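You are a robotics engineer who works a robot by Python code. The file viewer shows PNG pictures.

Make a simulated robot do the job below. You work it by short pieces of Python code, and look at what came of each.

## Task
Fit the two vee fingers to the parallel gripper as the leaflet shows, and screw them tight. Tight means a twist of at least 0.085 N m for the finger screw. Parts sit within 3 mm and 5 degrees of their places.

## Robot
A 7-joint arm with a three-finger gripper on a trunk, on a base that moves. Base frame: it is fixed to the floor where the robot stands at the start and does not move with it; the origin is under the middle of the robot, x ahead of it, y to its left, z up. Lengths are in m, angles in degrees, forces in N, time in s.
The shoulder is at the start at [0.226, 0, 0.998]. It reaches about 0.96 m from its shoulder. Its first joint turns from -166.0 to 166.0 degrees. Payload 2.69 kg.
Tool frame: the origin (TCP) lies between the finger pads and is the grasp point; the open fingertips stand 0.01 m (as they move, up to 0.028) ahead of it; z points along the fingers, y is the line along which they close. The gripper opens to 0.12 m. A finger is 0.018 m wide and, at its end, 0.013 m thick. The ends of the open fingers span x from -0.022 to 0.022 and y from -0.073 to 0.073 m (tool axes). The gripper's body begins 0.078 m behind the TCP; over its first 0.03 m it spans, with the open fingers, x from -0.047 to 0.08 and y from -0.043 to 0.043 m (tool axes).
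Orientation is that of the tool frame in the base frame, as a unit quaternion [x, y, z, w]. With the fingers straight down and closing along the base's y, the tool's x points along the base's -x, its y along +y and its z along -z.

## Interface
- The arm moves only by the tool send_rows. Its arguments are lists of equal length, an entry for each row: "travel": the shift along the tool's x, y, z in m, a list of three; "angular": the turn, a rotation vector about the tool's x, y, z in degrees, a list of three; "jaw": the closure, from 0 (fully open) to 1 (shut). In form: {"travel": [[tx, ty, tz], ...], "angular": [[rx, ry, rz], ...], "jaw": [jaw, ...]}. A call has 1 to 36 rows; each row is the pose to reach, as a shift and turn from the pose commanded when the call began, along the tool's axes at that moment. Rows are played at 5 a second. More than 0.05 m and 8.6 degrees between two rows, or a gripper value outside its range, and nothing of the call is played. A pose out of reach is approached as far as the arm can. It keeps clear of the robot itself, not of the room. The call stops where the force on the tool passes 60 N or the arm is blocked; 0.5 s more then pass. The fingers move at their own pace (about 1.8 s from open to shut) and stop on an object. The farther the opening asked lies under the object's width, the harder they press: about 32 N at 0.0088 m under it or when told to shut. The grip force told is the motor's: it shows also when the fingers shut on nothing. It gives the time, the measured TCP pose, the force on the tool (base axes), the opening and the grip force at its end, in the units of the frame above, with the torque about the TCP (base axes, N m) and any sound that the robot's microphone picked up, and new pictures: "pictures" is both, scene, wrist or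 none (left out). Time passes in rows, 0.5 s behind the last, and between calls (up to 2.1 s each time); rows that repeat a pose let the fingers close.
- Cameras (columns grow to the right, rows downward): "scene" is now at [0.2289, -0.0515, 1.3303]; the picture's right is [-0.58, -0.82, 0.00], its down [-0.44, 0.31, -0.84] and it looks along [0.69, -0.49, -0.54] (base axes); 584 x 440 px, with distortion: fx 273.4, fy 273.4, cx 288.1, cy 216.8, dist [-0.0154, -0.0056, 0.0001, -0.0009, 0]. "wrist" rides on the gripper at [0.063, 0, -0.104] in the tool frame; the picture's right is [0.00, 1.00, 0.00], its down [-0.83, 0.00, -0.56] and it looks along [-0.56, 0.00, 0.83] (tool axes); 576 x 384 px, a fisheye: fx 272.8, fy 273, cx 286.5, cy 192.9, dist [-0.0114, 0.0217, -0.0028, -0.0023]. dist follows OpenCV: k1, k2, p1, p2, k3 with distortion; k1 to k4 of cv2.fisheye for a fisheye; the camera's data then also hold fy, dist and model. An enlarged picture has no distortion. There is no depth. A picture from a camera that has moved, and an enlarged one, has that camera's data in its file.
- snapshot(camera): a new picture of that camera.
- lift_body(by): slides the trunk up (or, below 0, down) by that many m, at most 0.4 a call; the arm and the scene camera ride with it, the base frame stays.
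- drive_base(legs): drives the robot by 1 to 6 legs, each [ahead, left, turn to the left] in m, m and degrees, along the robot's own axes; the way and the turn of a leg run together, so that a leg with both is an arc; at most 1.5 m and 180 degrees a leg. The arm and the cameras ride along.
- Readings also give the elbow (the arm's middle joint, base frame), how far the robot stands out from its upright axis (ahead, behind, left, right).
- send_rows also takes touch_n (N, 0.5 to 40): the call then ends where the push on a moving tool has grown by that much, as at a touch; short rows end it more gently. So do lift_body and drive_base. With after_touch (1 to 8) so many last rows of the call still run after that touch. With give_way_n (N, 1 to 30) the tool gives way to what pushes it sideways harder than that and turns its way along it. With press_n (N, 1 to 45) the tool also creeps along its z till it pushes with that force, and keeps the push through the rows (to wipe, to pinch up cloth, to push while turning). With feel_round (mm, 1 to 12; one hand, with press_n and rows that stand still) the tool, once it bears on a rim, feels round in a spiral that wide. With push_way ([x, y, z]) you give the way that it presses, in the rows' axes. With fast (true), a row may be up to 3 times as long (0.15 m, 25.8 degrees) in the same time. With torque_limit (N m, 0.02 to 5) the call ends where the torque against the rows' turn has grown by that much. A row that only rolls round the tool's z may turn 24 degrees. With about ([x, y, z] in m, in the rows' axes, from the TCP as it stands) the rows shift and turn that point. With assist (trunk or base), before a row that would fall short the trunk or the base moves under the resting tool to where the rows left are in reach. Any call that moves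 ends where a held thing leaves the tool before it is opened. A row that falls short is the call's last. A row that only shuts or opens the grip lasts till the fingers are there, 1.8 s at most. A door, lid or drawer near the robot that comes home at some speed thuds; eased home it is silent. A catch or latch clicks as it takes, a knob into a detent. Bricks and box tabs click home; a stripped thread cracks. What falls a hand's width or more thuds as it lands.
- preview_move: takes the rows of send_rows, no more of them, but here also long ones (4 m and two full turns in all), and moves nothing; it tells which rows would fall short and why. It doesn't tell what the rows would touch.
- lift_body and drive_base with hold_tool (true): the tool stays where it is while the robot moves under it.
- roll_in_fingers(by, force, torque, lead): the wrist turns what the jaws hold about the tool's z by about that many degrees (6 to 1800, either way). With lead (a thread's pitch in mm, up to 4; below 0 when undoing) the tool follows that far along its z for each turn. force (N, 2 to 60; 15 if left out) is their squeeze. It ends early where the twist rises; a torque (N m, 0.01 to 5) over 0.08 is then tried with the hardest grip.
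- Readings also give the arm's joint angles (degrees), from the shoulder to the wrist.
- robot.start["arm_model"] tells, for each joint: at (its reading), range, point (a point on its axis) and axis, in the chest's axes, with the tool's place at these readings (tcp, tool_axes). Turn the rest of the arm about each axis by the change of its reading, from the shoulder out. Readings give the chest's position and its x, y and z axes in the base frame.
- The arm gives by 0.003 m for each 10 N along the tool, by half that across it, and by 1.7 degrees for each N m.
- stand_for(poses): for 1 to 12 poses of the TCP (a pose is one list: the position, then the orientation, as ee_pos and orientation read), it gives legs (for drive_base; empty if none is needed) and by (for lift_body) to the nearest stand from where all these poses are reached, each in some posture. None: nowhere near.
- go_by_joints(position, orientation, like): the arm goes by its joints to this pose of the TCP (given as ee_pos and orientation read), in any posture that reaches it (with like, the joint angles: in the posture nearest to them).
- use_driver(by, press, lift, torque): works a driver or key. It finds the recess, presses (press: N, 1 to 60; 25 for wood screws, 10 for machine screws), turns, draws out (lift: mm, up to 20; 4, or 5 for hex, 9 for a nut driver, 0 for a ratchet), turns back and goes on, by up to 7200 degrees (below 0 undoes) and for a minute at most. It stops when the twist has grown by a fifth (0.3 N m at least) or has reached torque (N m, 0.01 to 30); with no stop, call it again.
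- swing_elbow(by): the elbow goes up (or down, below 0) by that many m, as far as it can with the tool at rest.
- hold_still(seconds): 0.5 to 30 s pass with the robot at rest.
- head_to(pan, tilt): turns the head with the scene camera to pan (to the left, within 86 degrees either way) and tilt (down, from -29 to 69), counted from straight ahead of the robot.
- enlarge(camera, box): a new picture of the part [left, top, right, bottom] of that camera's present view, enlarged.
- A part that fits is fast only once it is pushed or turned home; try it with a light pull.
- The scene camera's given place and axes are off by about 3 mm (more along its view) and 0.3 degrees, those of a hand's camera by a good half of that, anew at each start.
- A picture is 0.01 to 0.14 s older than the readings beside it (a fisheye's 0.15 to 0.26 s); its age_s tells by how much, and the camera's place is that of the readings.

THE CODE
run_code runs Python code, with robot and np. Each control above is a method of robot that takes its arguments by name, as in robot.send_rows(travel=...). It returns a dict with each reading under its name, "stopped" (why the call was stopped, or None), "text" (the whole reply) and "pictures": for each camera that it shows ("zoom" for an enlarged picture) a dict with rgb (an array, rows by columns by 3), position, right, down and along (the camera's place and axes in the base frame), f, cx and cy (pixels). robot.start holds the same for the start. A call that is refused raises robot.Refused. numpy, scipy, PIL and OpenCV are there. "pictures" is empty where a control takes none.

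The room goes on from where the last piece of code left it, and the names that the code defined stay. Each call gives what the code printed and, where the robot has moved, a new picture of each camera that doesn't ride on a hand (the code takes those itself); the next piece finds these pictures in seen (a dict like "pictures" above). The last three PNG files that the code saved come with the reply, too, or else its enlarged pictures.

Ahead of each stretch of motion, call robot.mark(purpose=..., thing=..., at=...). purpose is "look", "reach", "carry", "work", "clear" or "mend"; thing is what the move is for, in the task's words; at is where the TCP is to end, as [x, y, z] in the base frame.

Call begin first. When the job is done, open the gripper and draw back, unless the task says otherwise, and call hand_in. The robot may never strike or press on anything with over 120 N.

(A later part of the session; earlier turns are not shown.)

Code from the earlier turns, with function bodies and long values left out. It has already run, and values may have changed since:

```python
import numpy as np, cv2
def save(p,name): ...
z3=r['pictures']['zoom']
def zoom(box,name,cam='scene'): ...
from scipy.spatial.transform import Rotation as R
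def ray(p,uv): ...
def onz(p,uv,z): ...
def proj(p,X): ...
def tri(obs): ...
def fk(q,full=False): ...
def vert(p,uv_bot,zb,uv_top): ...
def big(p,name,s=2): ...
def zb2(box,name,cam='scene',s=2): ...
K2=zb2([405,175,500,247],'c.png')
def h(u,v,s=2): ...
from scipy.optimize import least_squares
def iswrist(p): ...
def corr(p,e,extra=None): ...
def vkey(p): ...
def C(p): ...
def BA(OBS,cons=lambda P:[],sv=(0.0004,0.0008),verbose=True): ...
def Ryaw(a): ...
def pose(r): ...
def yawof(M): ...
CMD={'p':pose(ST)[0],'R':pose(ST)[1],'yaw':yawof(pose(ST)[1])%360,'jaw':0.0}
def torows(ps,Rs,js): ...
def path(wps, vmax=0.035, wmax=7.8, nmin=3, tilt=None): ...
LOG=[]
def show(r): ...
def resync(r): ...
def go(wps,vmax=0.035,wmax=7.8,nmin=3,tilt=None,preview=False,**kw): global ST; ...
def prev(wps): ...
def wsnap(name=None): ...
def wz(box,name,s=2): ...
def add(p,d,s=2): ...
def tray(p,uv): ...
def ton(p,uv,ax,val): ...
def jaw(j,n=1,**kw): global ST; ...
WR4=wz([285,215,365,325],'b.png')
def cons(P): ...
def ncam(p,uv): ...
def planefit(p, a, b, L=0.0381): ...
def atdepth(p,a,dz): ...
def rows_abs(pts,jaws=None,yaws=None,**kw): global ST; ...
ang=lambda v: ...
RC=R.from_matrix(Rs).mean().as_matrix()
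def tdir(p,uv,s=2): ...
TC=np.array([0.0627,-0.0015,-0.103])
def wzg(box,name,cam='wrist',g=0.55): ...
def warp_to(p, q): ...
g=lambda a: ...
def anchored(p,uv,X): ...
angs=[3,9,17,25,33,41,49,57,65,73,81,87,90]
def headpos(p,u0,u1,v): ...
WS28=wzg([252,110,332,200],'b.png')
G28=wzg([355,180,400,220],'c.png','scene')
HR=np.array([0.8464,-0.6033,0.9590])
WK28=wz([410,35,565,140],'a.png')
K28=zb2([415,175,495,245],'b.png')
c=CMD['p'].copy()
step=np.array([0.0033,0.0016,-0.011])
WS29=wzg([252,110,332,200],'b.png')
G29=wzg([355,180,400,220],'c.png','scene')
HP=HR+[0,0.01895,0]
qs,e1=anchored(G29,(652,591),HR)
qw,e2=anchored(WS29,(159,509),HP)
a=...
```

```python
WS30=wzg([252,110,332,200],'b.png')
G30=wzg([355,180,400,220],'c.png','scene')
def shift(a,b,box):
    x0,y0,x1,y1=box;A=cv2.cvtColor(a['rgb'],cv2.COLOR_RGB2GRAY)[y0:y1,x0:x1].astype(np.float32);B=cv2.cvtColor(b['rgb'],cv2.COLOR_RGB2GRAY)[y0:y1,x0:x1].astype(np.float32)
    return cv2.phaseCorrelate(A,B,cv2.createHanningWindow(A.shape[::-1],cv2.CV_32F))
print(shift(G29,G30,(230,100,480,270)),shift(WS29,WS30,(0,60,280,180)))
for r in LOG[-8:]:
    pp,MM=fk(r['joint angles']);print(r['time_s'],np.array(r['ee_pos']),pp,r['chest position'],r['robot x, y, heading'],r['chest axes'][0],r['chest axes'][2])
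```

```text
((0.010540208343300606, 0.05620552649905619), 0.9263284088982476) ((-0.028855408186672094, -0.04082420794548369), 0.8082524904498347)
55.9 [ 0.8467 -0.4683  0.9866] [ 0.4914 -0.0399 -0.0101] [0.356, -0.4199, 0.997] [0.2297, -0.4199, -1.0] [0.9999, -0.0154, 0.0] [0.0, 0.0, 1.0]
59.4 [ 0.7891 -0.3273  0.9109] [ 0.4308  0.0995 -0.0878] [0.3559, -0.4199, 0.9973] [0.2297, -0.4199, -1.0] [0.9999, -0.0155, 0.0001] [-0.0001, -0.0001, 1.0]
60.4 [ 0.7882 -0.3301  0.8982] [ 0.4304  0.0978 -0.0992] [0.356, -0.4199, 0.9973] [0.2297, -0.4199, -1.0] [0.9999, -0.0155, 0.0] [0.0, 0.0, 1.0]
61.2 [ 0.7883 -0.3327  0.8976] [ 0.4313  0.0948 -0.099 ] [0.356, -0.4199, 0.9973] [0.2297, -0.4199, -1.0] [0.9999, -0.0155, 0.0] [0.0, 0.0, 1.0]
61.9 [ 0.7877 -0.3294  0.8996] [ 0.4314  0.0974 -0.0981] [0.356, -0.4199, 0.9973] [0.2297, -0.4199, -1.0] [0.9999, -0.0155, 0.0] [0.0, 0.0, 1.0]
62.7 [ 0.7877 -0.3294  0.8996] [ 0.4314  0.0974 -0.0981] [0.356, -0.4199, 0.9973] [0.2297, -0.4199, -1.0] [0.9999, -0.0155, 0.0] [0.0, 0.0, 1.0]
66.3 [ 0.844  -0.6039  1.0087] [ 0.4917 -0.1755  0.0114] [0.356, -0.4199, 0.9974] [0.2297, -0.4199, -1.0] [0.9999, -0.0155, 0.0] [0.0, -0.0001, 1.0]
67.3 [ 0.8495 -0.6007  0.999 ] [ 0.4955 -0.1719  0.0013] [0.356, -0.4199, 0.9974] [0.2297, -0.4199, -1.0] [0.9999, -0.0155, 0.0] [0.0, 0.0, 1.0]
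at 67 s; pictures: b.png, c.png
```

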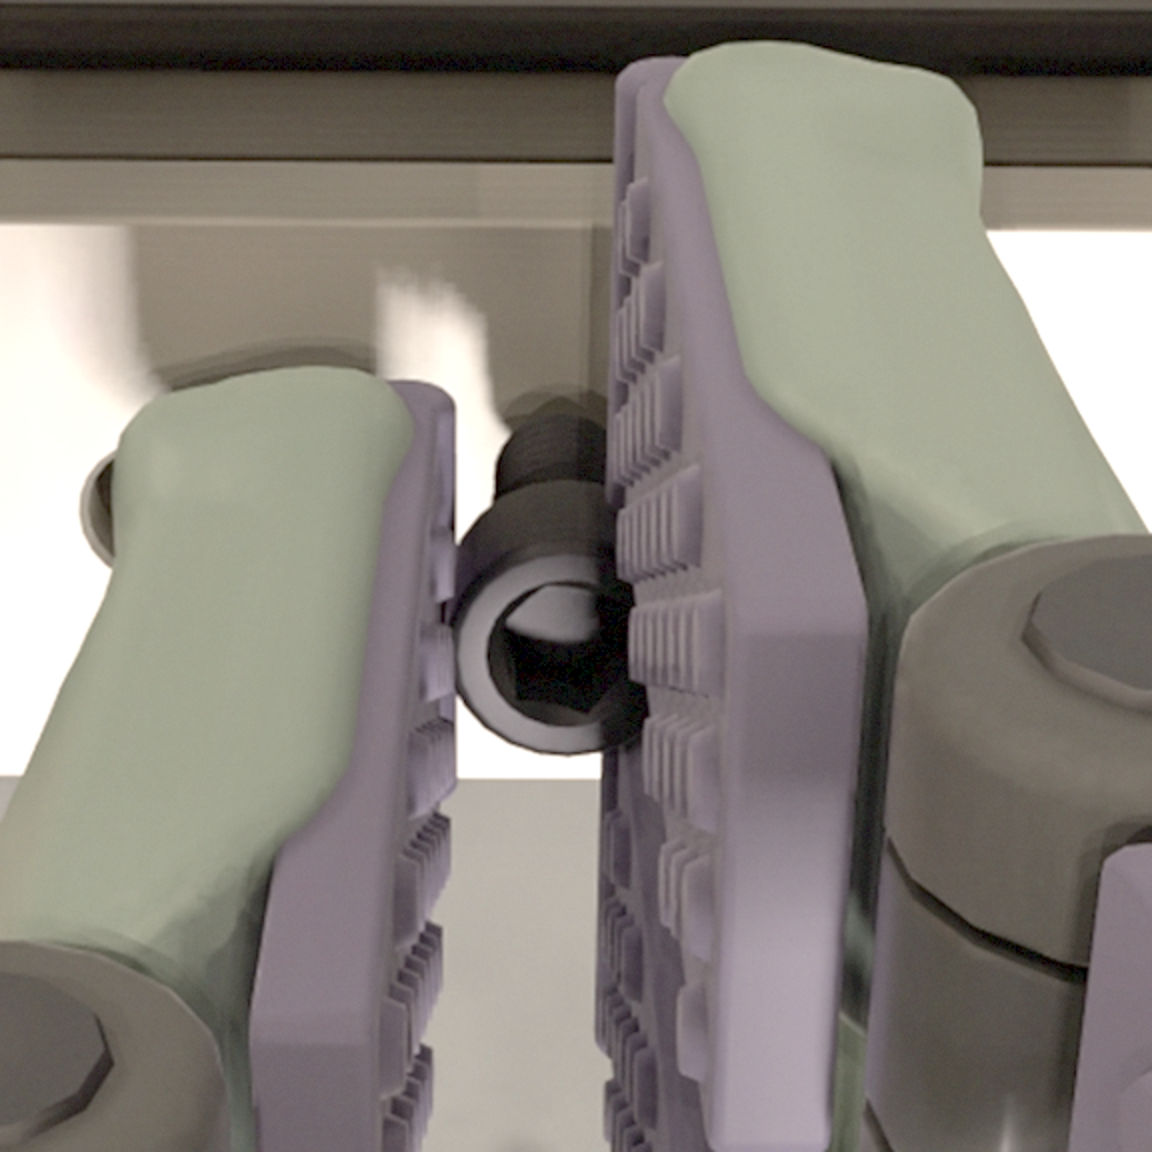

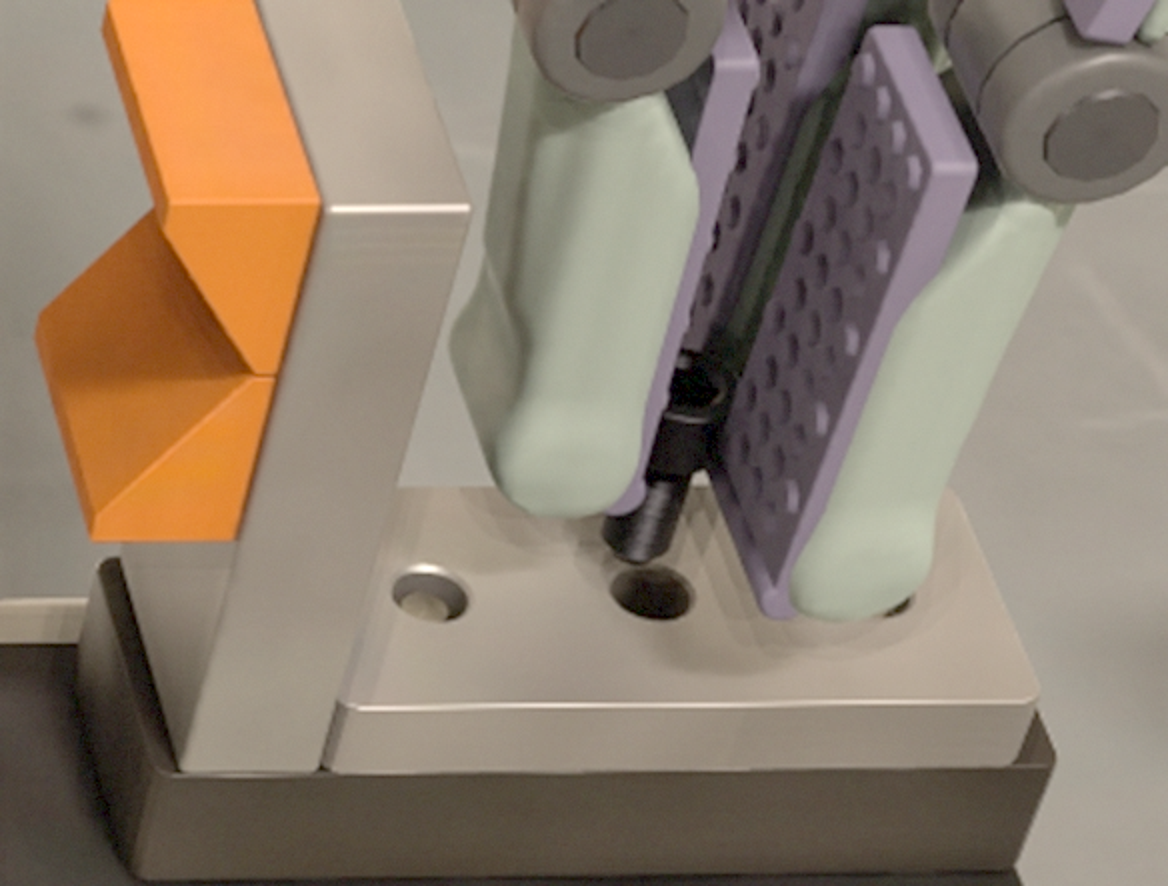

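```python
c=CMD['p'].copy();step=np.array([-0.0033,-0.0009,0])
r=rows_abs([c+step*a for a in (.3,.7,1)])
WS31=wzg([252,110,332,200],'b.png')
G31=wzg([355,180,400,220],'c.png','scene')
```

```text
t 68.3 pos [ 0.8457 -0.6019  0.9991] yaw -0.23 z-axis [ 0.008 -0.002 -1.   ] F [-0.1, -0.1, -0.4] M [-0.01, -0.01, -0.02] open 0.0071 grip 25.0 q [-36.4, 115.2, 71.5, 106.2, 60.6, 98.8, -77.1] stopped None
joints allow a turn about the tool's z of: [250.0, -100.0]
cmd [ 0.846  -0.6013  1.    ] err mm [-0.3 -0.6 -0.9]
at 68 s; pictures: scene, b.png, c.png
```

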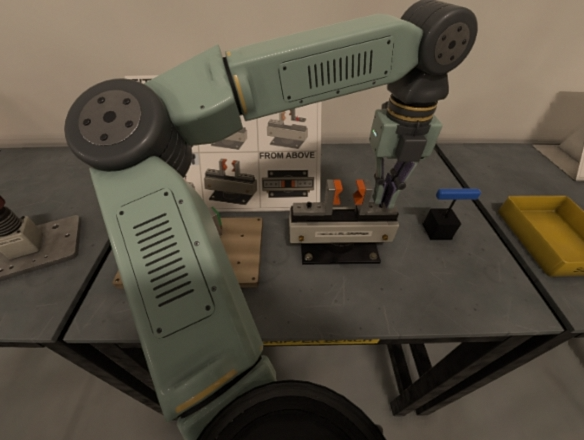

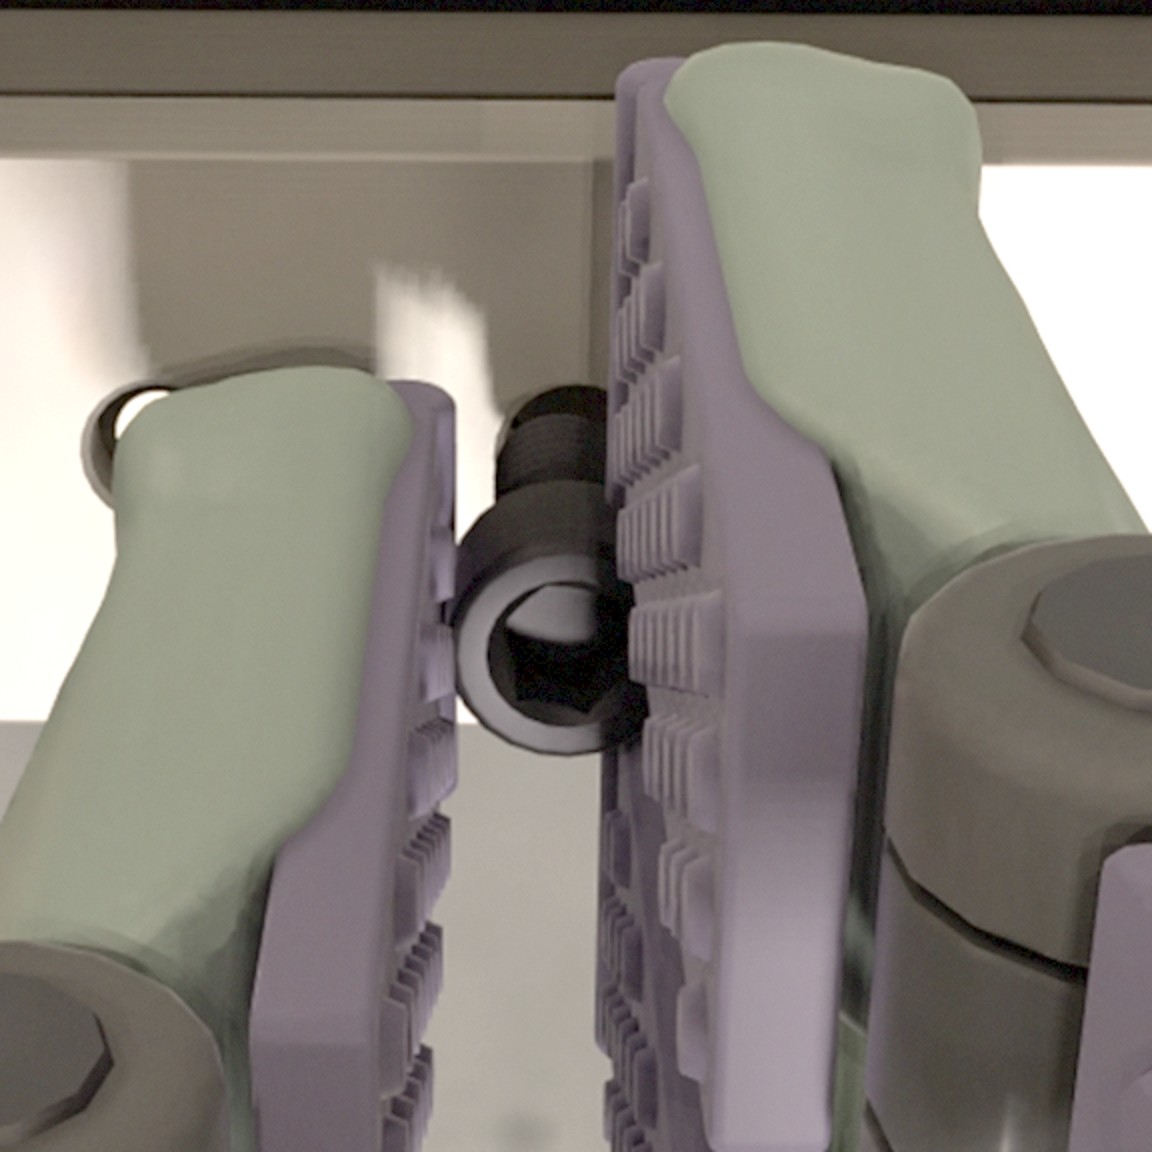

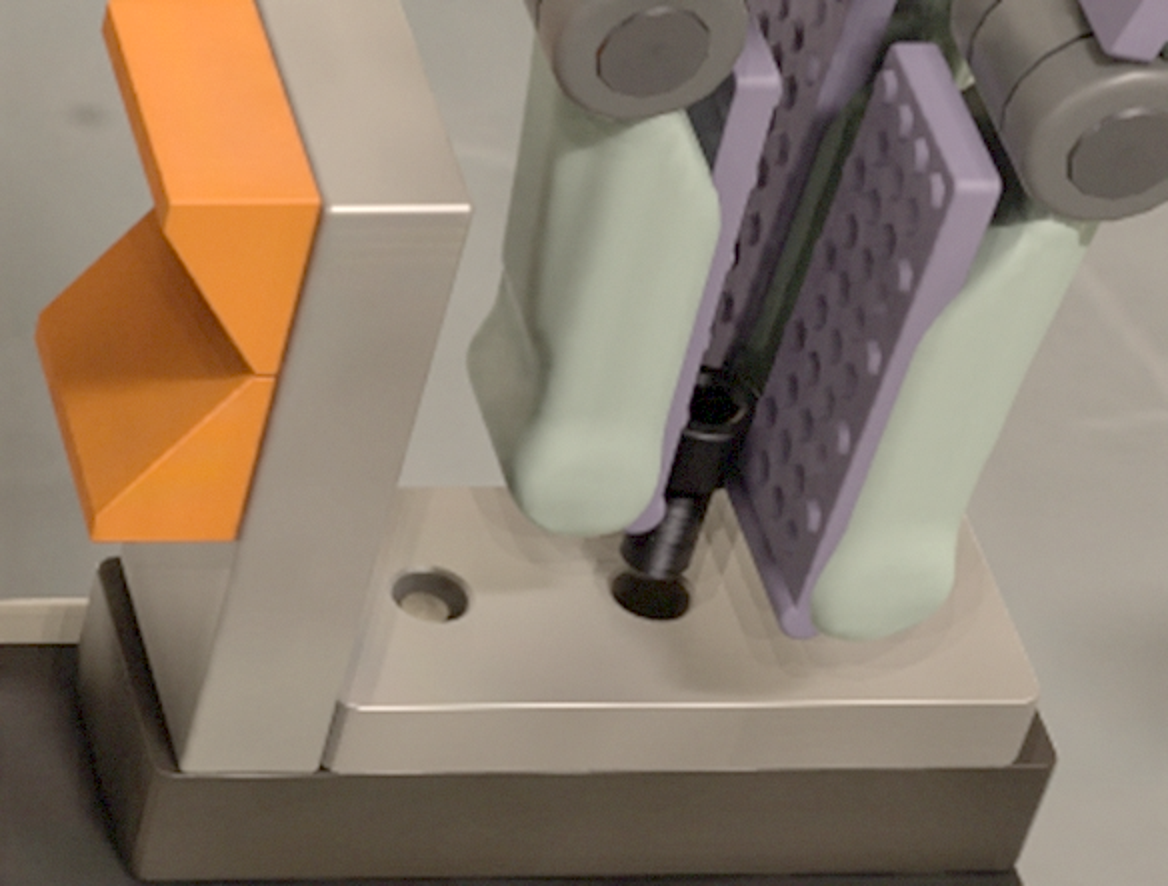

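```python
qs,e1=anchored(G31,(652,591),HR);qw,e2=anchored(WS31,(161,451),HP)
for n,a,b in (('head top',(708,402),(567,654)),('shank end',(655,549),(561,474))):
    X,e=tri([(qs,h(*a)),(qw,h(*b))]);print(n,(X-HR)*1e3,e)
off=np.clip(HR-X,-0.0012,0.0012);off[2]=0
c=CMD['p'].copy()
pts=[c+off*0.7+[0,0,-0.001]]+[c+off+[0,0,-z] for z in (0.0025,0.0045,0.0065,0.008,0.009,0.010,0.011,0.012,0.013,0.014)]
r=rows_abs(pts,touch_n=3)
WS32=wzg([252,110,332,200],'b.png')
G32=wzg([355,180,400,220],'c.png','scene')
```

```text
head top [ 0.3756  0.6586 21.2842] [0.33, 0.33]
shank end [0.7705 0.7398 4.2319] [0.17, 0.17]
t 70.5 pos [ 0.8456 -0.601   0.99  ] yaw -0.11 z-axis [ 0.006 -0.002 -1.   ] F [1.6, 2.3, 0.5] M [0.06, -0.02, 0.0] open 0.0071 grip 25.1 q [-36.4, 114.6, 72.4, 107.2, 61.4, 97.8, -77.4] stopped stopped in row 8: the force on the tool changed by as much as was asked; the commanded pose now lies on the row's line, as far along as the tool got
joints allow a turn about the tool's z of: [250.0, -100.0]
stopped in row 8: the force on the tool changed by as much as was asked; the commanded pose now lies on the row's line, as far along as the tool got
cmd [ 0.8452 -0.602   0.986 ] err mm [0.3705 1.0398 4.    ]
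at 70 s; pictures: scene, b.png, c.png
```

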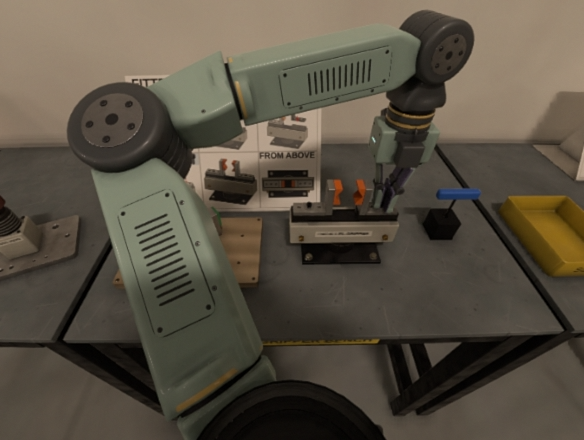

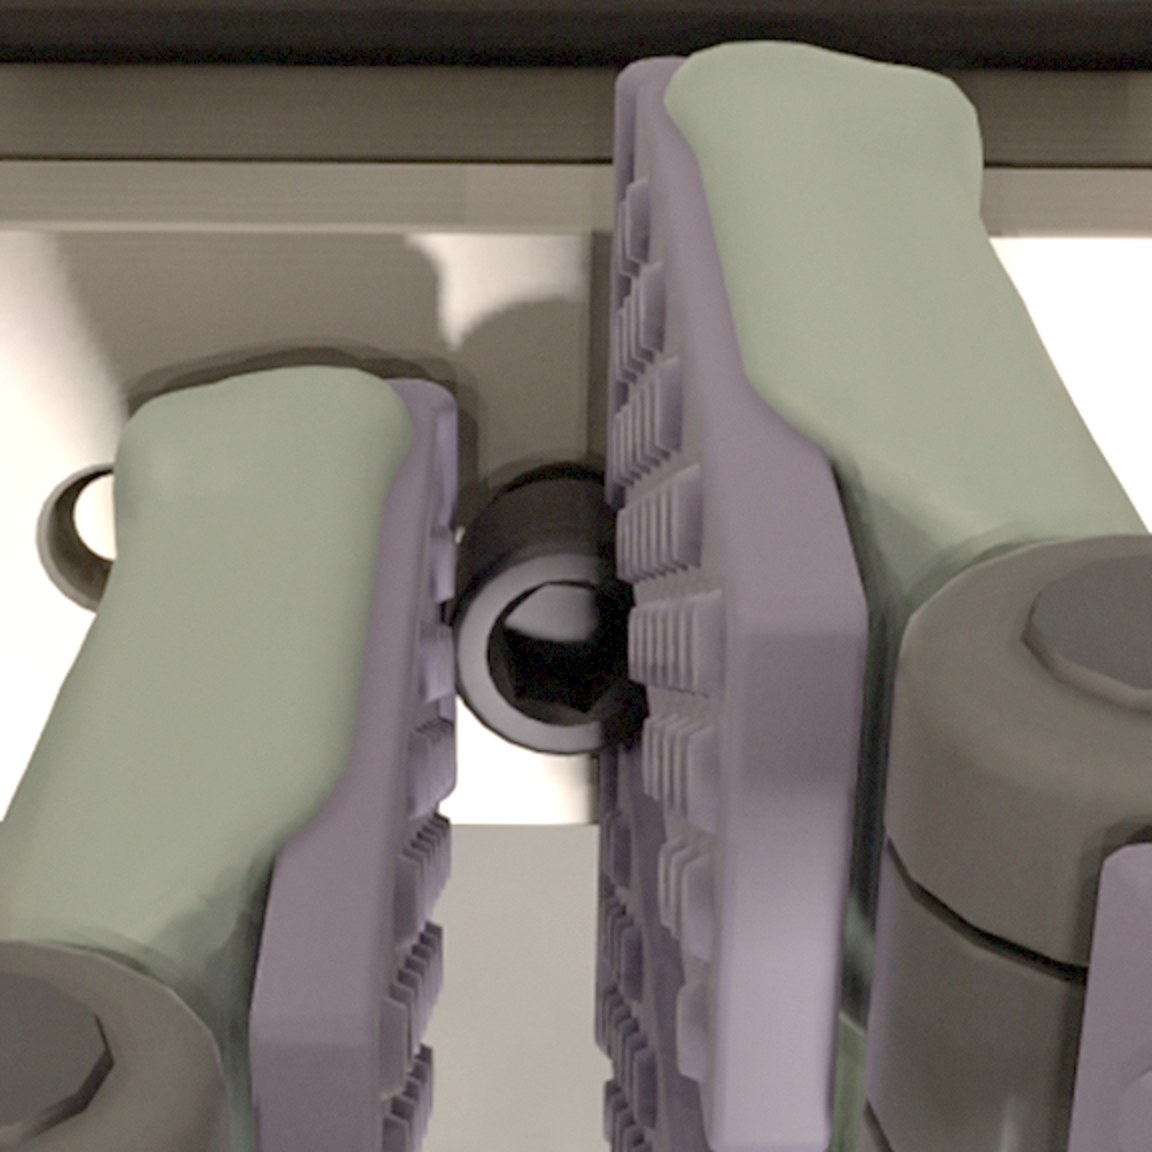

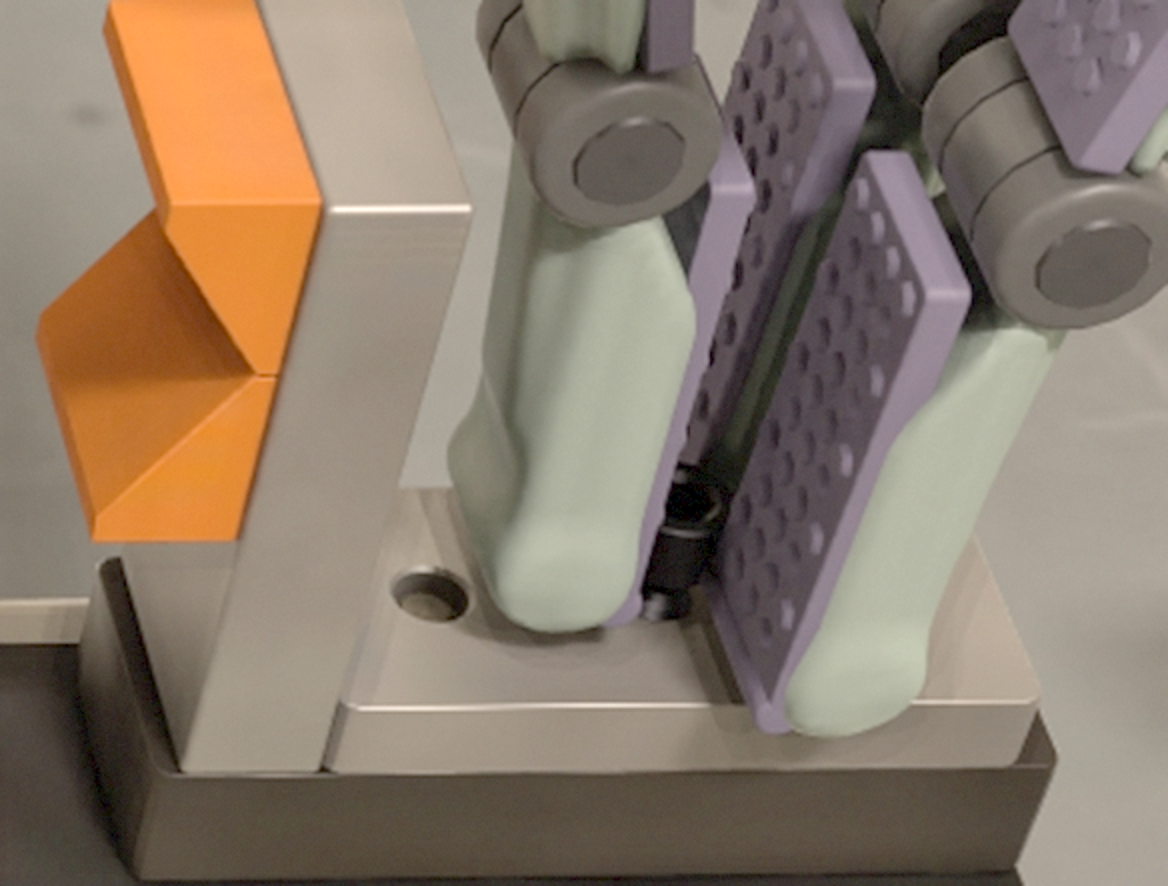

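```python
robot.mark(purpose='work',thing='second finger screw, start its thread',at=[0.847,-0.603,0.989])
tr=[[0.0003*min(1,(i+1)/2),-0.0004*min(1,(i+1)/2),0] for i in range(len(angs))]
rows=dict(travel=tr,angular=[[0,0,a] for a in angs],jaw=[.975]*len(angs))
r=robot.send_rows(**rows,about=[0.0006,0.0014,0.0],press_n=3);ST=r;LOG.append(r);show(r)
CMD['yaw']=270;resync(r);CMD['R']=R.from_rotvec([0,-0.003,0]).as_matrix()@Ryaw(270);CMD['yaw']=270;print(CMD)
WS33=wzg([252,110,332,200],'b.png')
G33=wzg([355,180,400,220],'c.png','scene')
# the key's handle
print(tri([(C(K28),h(405,231)),(C(WK28),h(415,1043))]))
print(tri([(C(K28),h(912,228)),(C(WK28),h(745,1043))]))
print(tri([(C(K28),h(460,521)),(C(WR4),h(569,746))]))
```

```text
t 73.4 pos [ 0.8476 -0.6027  0.9878] yaw -90.00 z-axis [ 0.     -0.0057 -1.    ] F [-3.2, 0.7, 3.1] M [0.04, 0.05, -0.01] open 0.0071 grip 24.8 q [-31.3, 102.8, 64.9, 106.6, 69.4, 109.3, 7.4] stopped None
joints allow a turn about the tool's z of: [160.0, -190.0]
{'p': array([ 0.8476, -0.6027,  0.9878]), 'R': array([[-0.   , -1.   ,  0.003],
       [-1.   ,  0.   ,  0.   ],
       [-0.   , -0.003, -1.   ]]), 'yaw': 270, 'jaw': np.float64(0.975)}
(array([ 0.8741, -0.7296,  0.9666]), [0.65, 0.65])
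(array([ 0.8743, -0.8101,  0.9652]), [1.27, 1.27])
(array([ 0.8788, -0.7695,  0.8977]), [0.14, 0.14])
at 73 s; pictures: scene, b.png, c.png
```

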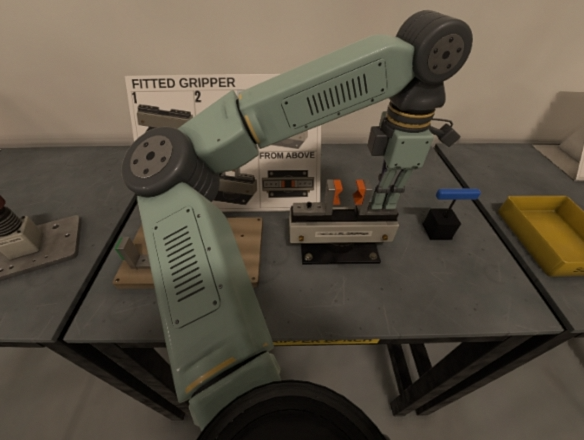

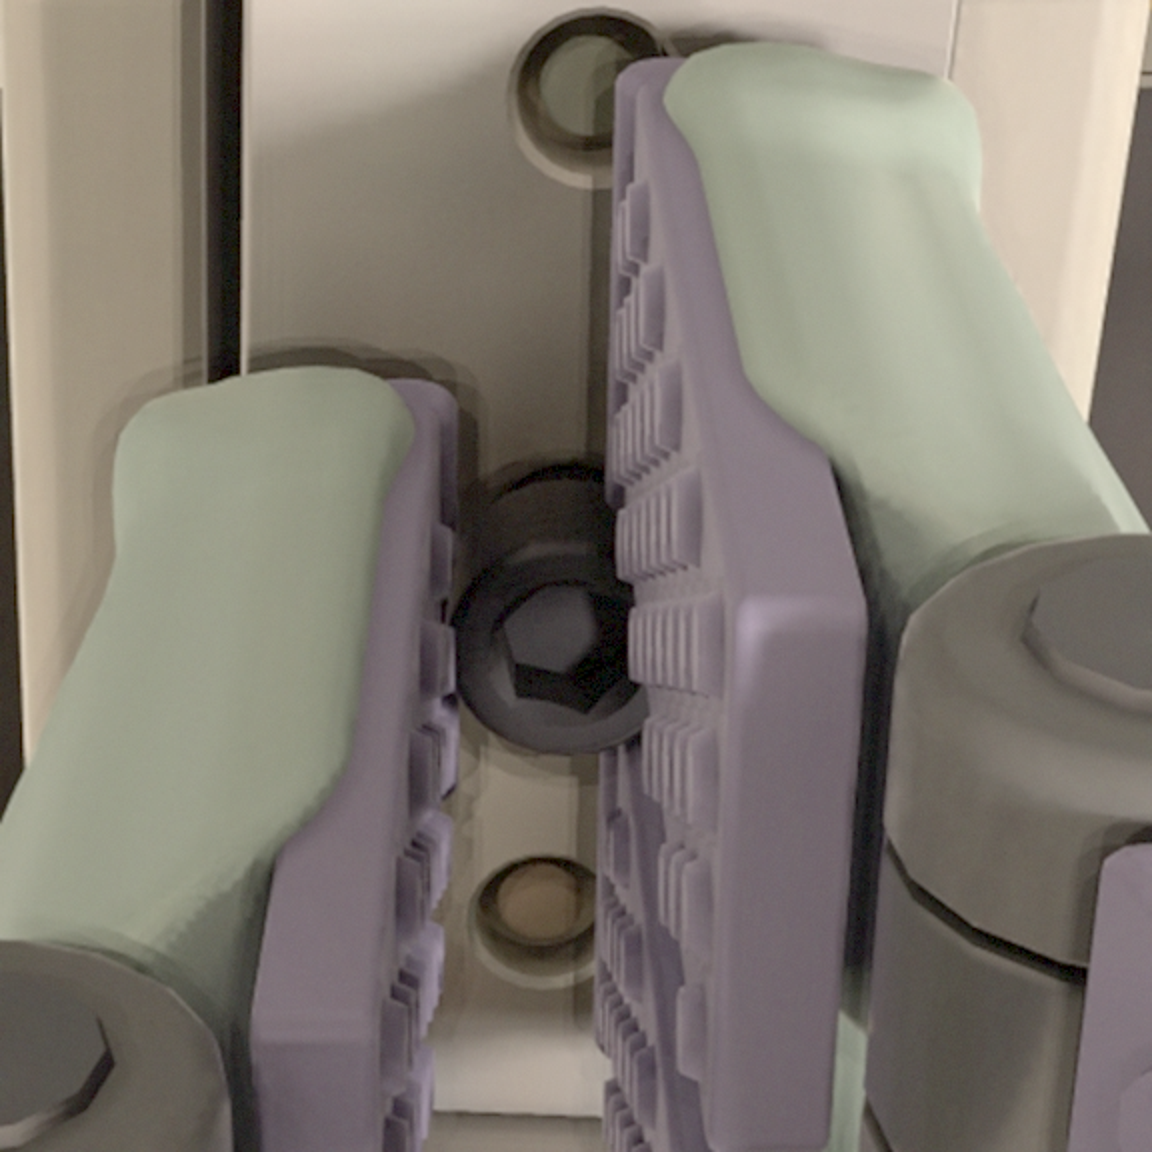

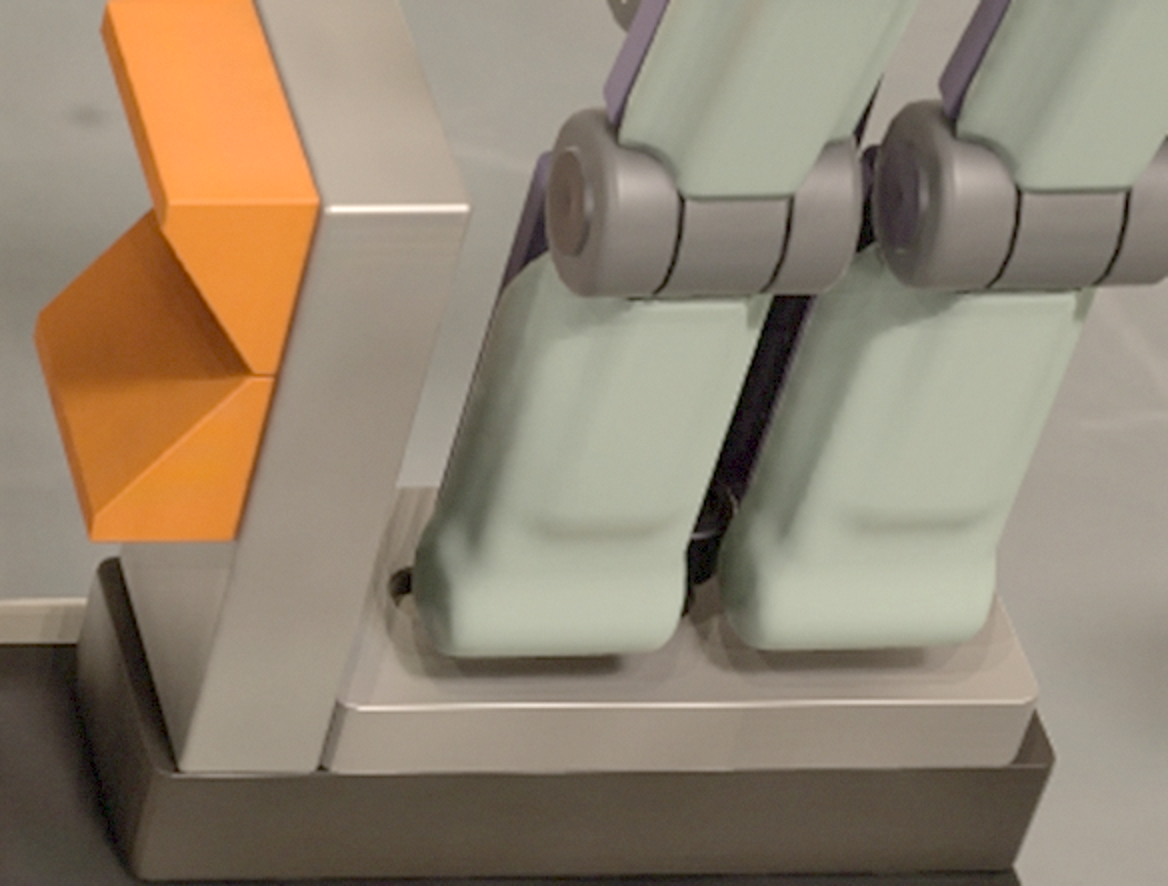

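```python
WS34=wzg([252,110,332,200],'b.png')
print(WS33['age_s'],WS34['age_s'],shift(WS33,WS34,(230,0,320,110)))
prev([([0.8476,-0.605,1.02],270,.8),([0.879,-0.769,1.02],270,.7),([0.879,-0.769,0.965],270,.7),([0.879,-0.769,1.04],270,.7),([0.8465,-0.603,1.10],270,.7),([0.8465,-0.603,1.07],270,.7),([0.79,-0.53,1.10],270,.7),([0.8465,-0.466,1.08],270,.7)])
```

```text
0.207 0.207 ((0.010899330337842628, 0.036049132819179874), 0.9898867444638852)
every row is in reach
at 73 s; pictures: scene, b.png
```

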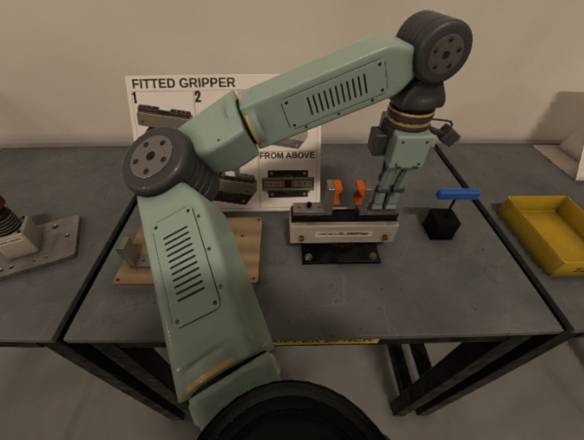

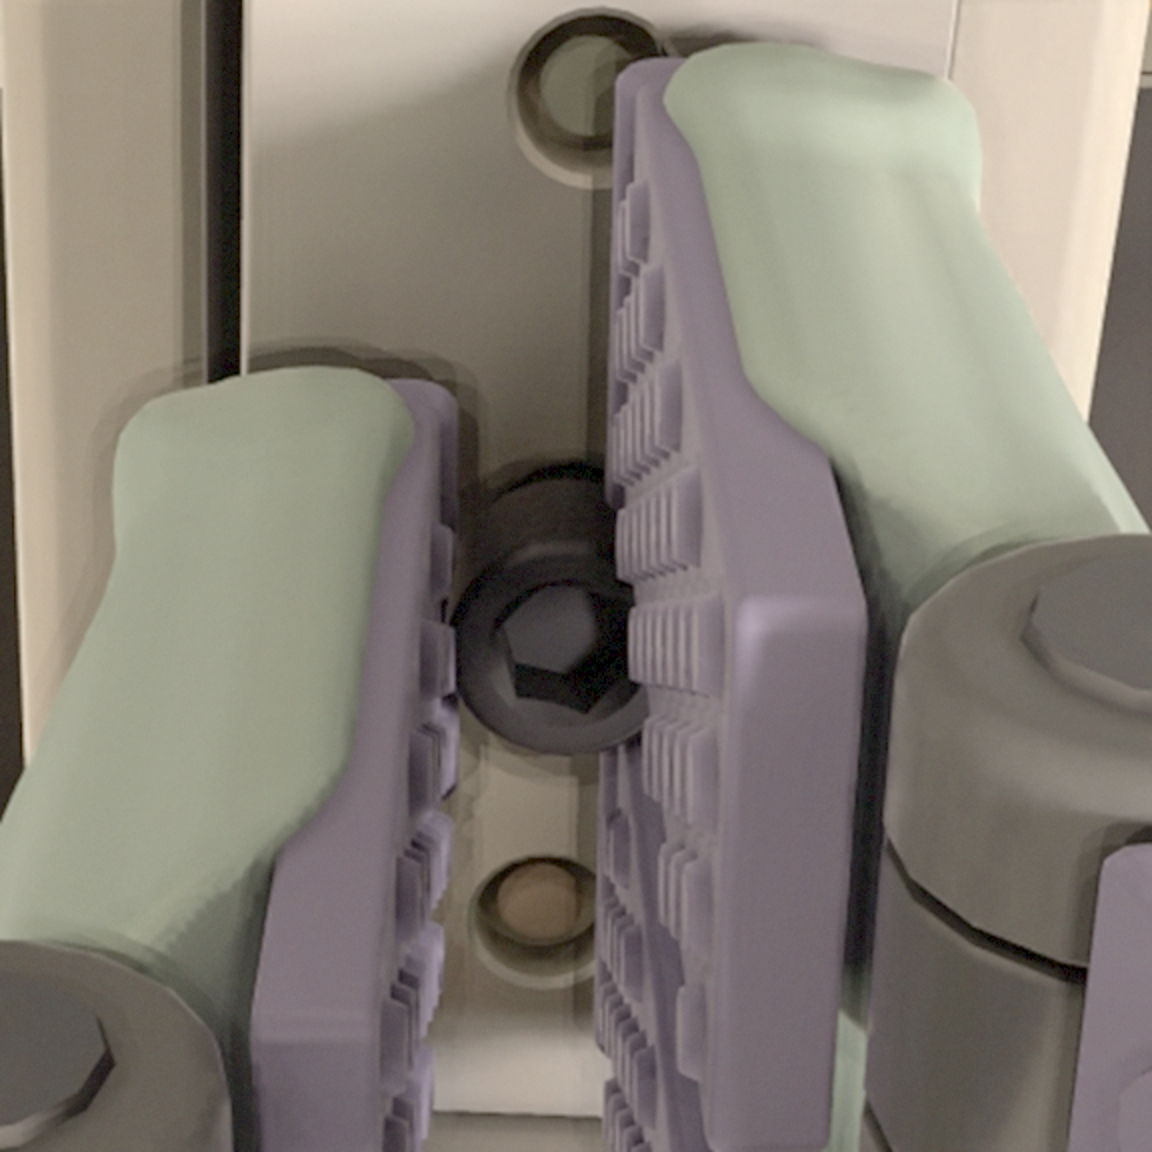

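```python
_path=path
def path(wps,vmax=0.035,wmax=7.8,nmin=3,tilt=None,rest=None):
    Q,Rs=_path(wps,vmax,wmax,nmin,tilt);n=REST if rest is None else rest
    return np.vstack([Q]+[Q[-1:]]*n),Rs+[Rs[-1]]*n
REST=2
robot.mark(purpose='clear',thing='second finger screw',at=[0.8476,-0.604,1.015])
r=jaw(0.88)
robot.mark(purpose='reach',thing='T-handle hex key',at=[0.879,-0.7695,0.971])
c=CMD['p'].copy()
wps=[(c+[0,-0.001,0.022],270,.87),([0.856,-0.66,1.028],270,.75),([0.875,-0.745,1.024],270,.7),([0.879,-0.769,1.008],270,.7)]
r=go(wps,vmax=0.03)
W35=wsnap('a.png')
WK35=wz([226,40,346,240],'b.png')
K35=zb2([415,165,495,245],'c.png')
G35=robot.enlarge(camera='scene',box=[355,180,400,220])['pictures']['zoom']
```

```text
t 74.5 pos [ 0.8477 -0.6028  0.9879] yaw -90.00 z-axis [ 0.     -0.0057 -1.    ] F [1.1, 0.2, -0.6] M [0.03, 0.01, 0.02] open 0.014 grip 0.2 q [-31.3, 102.8, 64.8, 106.6, 69.4, 109.4, 7.3] stopped None
mean force: [-0.36, -0.14, -0.09]
joints allow a turn about the tool's z of: [160.0, -190.0]
t 76.7 pos [ 0.8785 -0.7688  1.0051] yaw -90.00 z-axis [ 0.0014 -0.0014 -1.    ] F [-0.1, -0.6, 0.5] M [0.0, 0.03, -0.02] open 0.036 grip 0.0 q [-4.9, 112.0, 78.5, 79.5, 69.9, 104.5, 9.7] stopped None
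mean force: [0.2, -0.12, -0.17]
joints allow a turn about the tool's z of: [160.0, -180.0]
cmd [ 0.879 -0.769  1.008] err mm [-0.5  0.2 -2.9]
at 77 s; pictures: scene, a.png, b.png, c.png
```

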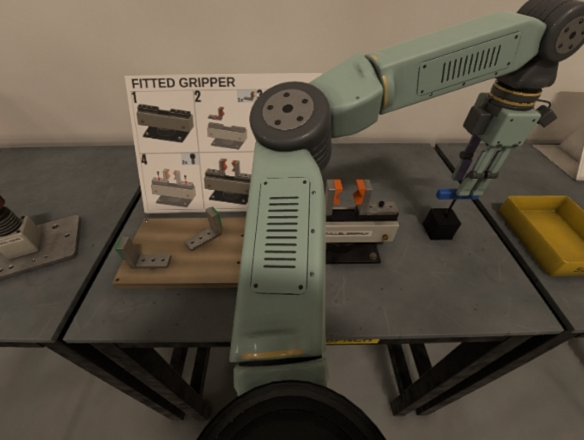

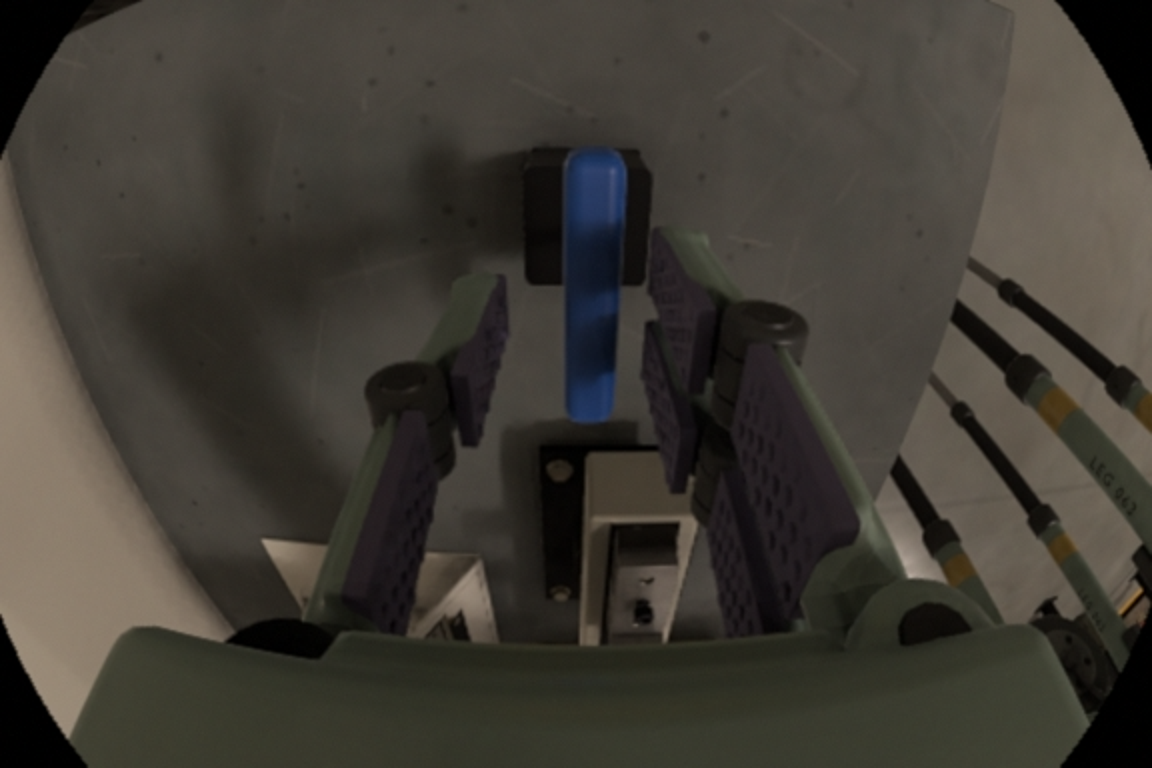

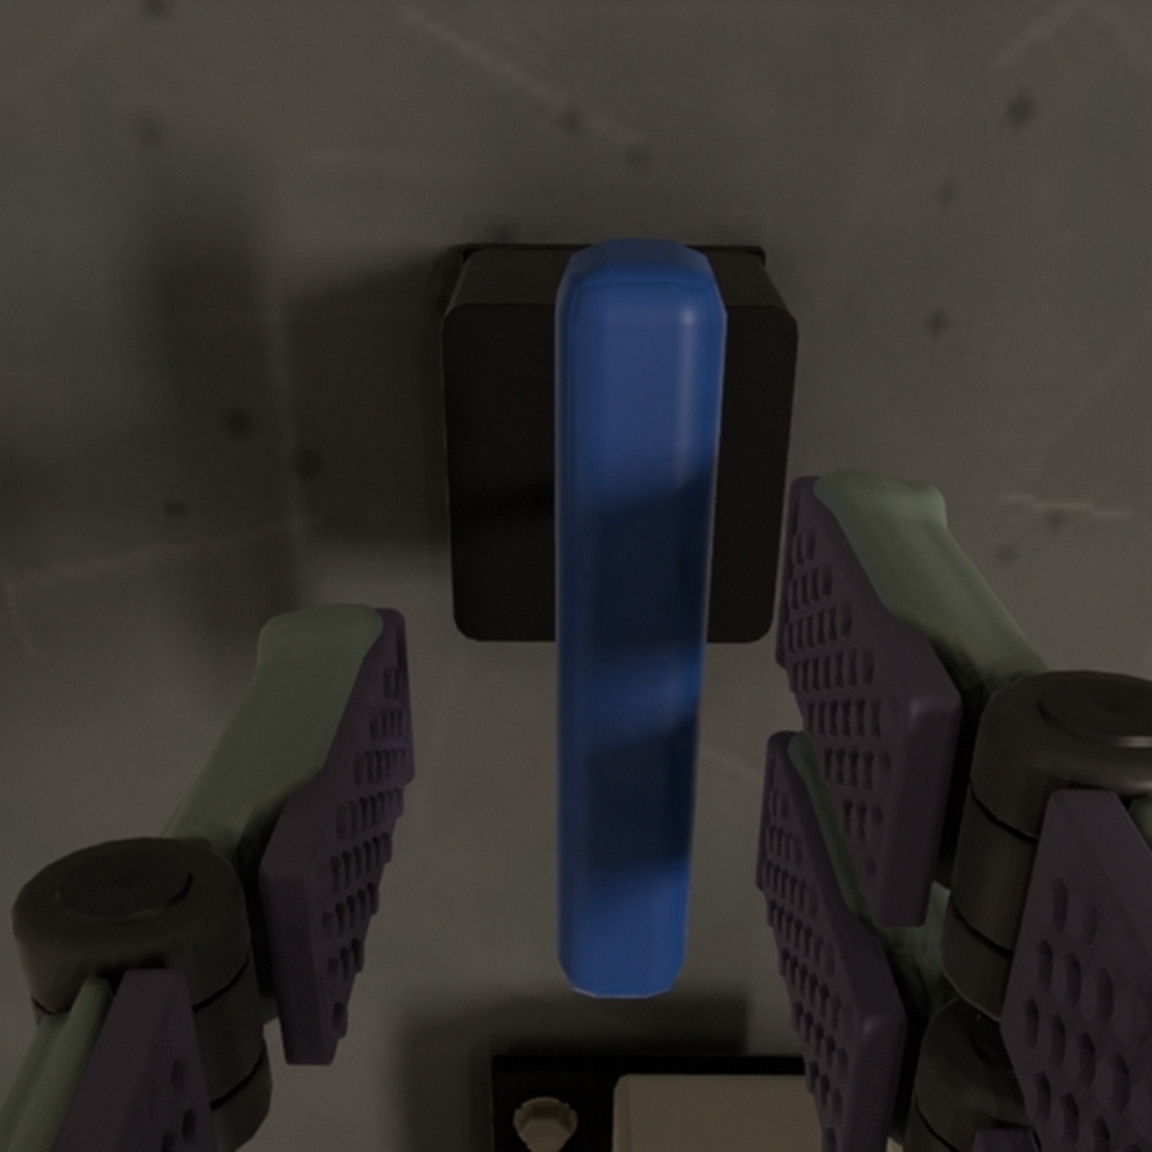

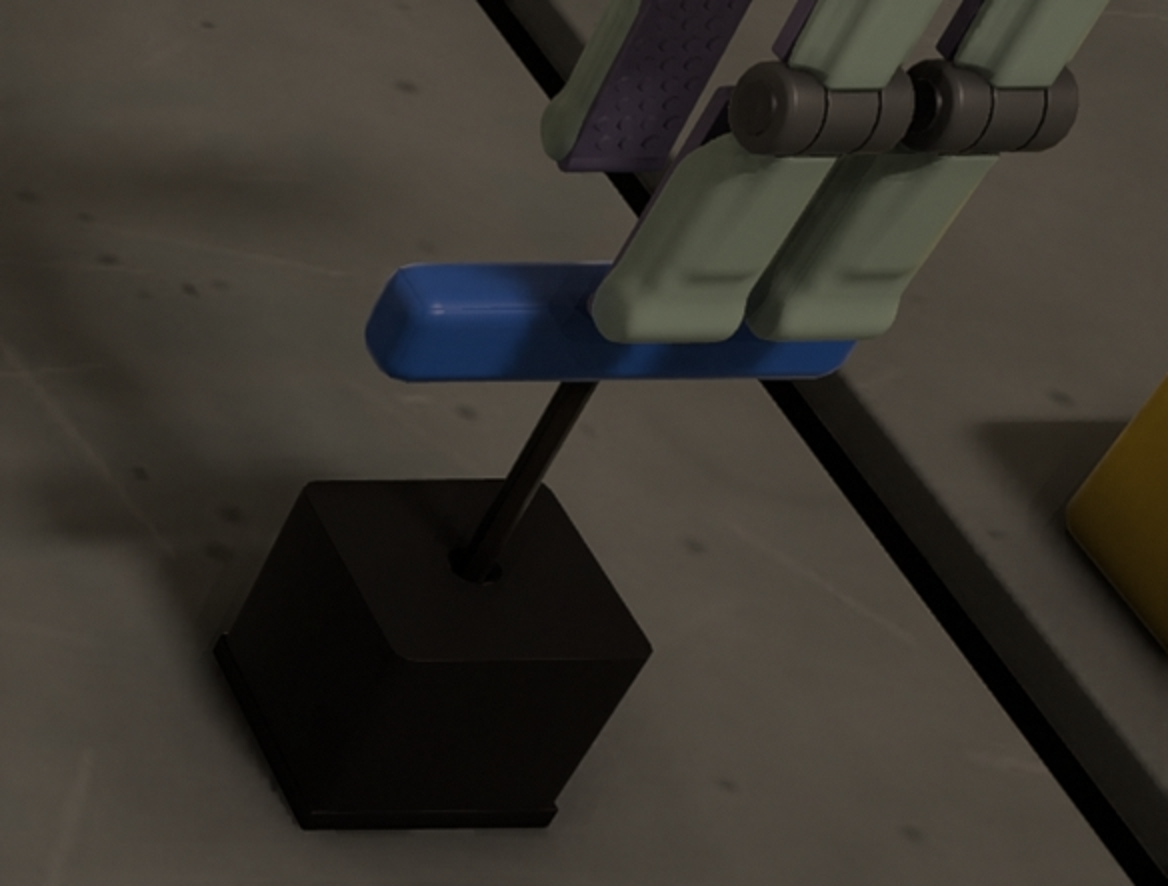

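```python
def blue_contour(p,occl=None):
    a=p['rgb'].astype(int);m=((a[...,2]-a[...,0])>22)&(a[...,2]>a[...,1]+10)
    m=cv2.morphologyEx(m.astype(np.uint8),cv2.MORPH_OPEN,np.ones((3,3),np.uint8))
    cs,_=cv2.findContours(m,cv2.RETR_EXTERNAL,cv2.CHAIN_APPROX_NONE);c=max(cs,key=len)[:,0,:].astype(float)
    return c
def support_pts(c,angs):
    N=np.c_[np.cos(angs),np.sin(angs)];return N,(c@N.T).max(0)+0.5
def box_resid(q,N,s,ctr,Rb,half,rad):
    # planes through the camera that touch the outline, against the rounded box's support
    f,cx,cy=q['f'],q['cx'],q['cy']
    n=np.outer(N[:,0]*f,q['right'])+np.outer(N[:,1]*f,q['down'])+np.outer(N@[cx,cy]-s,q['along']);n/=np.linalg.norm(n,axis=1,keepdims=True)
    return n@(ctr-q['position'])+np.abs(n@Rb)@(half-rad)+rad
A=np.radians(np.arange(0,360,6.))
views=[(C(p),)+support_pts(blue_contour(p),A) for p in (K2,K28,WK28,WK35,z3)]
def res(x):
    Rb=R.from_rotvec(x[3:6]).as_matrix();out=[]
    for i,(q,N,s) in enumerate(views):
        out.append(box_resid(q,N,s,x[:3]+x[10+3*i:13+3*i],Rb,x[6:9],x[9])/0.0003)
    return np.r_[np.concatenate(out),x[10:]/0.001]
s=least_squares(res,np.r_[0.879,-0.769,0.962,0,0,0,0.008,0.042,0.009,0.004,np.zeros(15)],x_scale=0.001);x=s.x
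print(s.cost,x[:3],np.degrees(x[3:6]),x[6:10],x[10:].reshape(-1,3)*1e3)
KEYC=x[:3].copy();KH=x[6:9].copy();KR=x[9]
def toolcam(p): return dict(p,position=TC,right=RC[:,0],down=RC[:,1],along=RC[:,2])
q=toolcam(WK35);N,sv=views[3][1:]
f2=lambda y:np.r_[box_resid(q,N,sv,y[:3],R.from_rotvec(y[3:]).as_matrix(),KH[[1,0,2]],KR)/0.0002,y[3:5]/0.004]
y=least_squares(f2,np.r_[0,0,0.045,0,0,0],x_scale=0.001);print('handle in tool',y.cost,y.x[:3],np.degrees(y.x[3:]))
zt=0.899;B=[onz(C(K35),h(*uv),zt) for uv in ((303,481),(398,661),(655,657),(540,478))];print(B,np.mean(B,0),onz(C(K35),h(476,566),zt))
D=np.array([tdir(WK35,uv) for uv in ((441,304),(799,304),(454,641),(771,641))]);print(D,D.mean(0),np.linalg.norm(D[0]-D[1]),np.linalg.norm(D[0]-D[2]))
```

```text
29.627103590313098 [ 0.8763 -0.7655  0.9626] [ 0.0119  1.4063 -0.0387] [0.0077 0.042  0.0098 0.0051] [[-0.9829 -0.8172  0.6799]
 [-0.6436 -1.2621  0.4269]
 [ 1.6107  0.4125 -2.0758]
 [-0.6707  1.4329  0.2993]
 [ 0.6865  0.2339  0.6697]]
handle in tool 13.374354905319148 [-0.0024  0.0048  0.0419] [-0.1275  0.0063  0.1928]
[array([ 0.9019, -0.7436,  0.899 ]), array([ 0.852 , -0.7424,  0.899 ]), array([ 0.8523, -0.7917,  0.899 ]), array([ 0.902 , -0.7918,  0.899 ])] [ 0.877  -0.7674  0.899 ] [ 0.8772 -0.7681  0.899 ]
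[[-0.1921 -0.0904  1.    ]
 [-0.1902  0.1477  1.    ]
 [-0.4323 -0.0918  1.    ]
 [-0.4303  0.1492  1.    ]] [-0.3112  0.0287  1.    ] 0.23820272732412737 0.24013388337046826
at 77 s; pictures: none, as the robot has not moved
```

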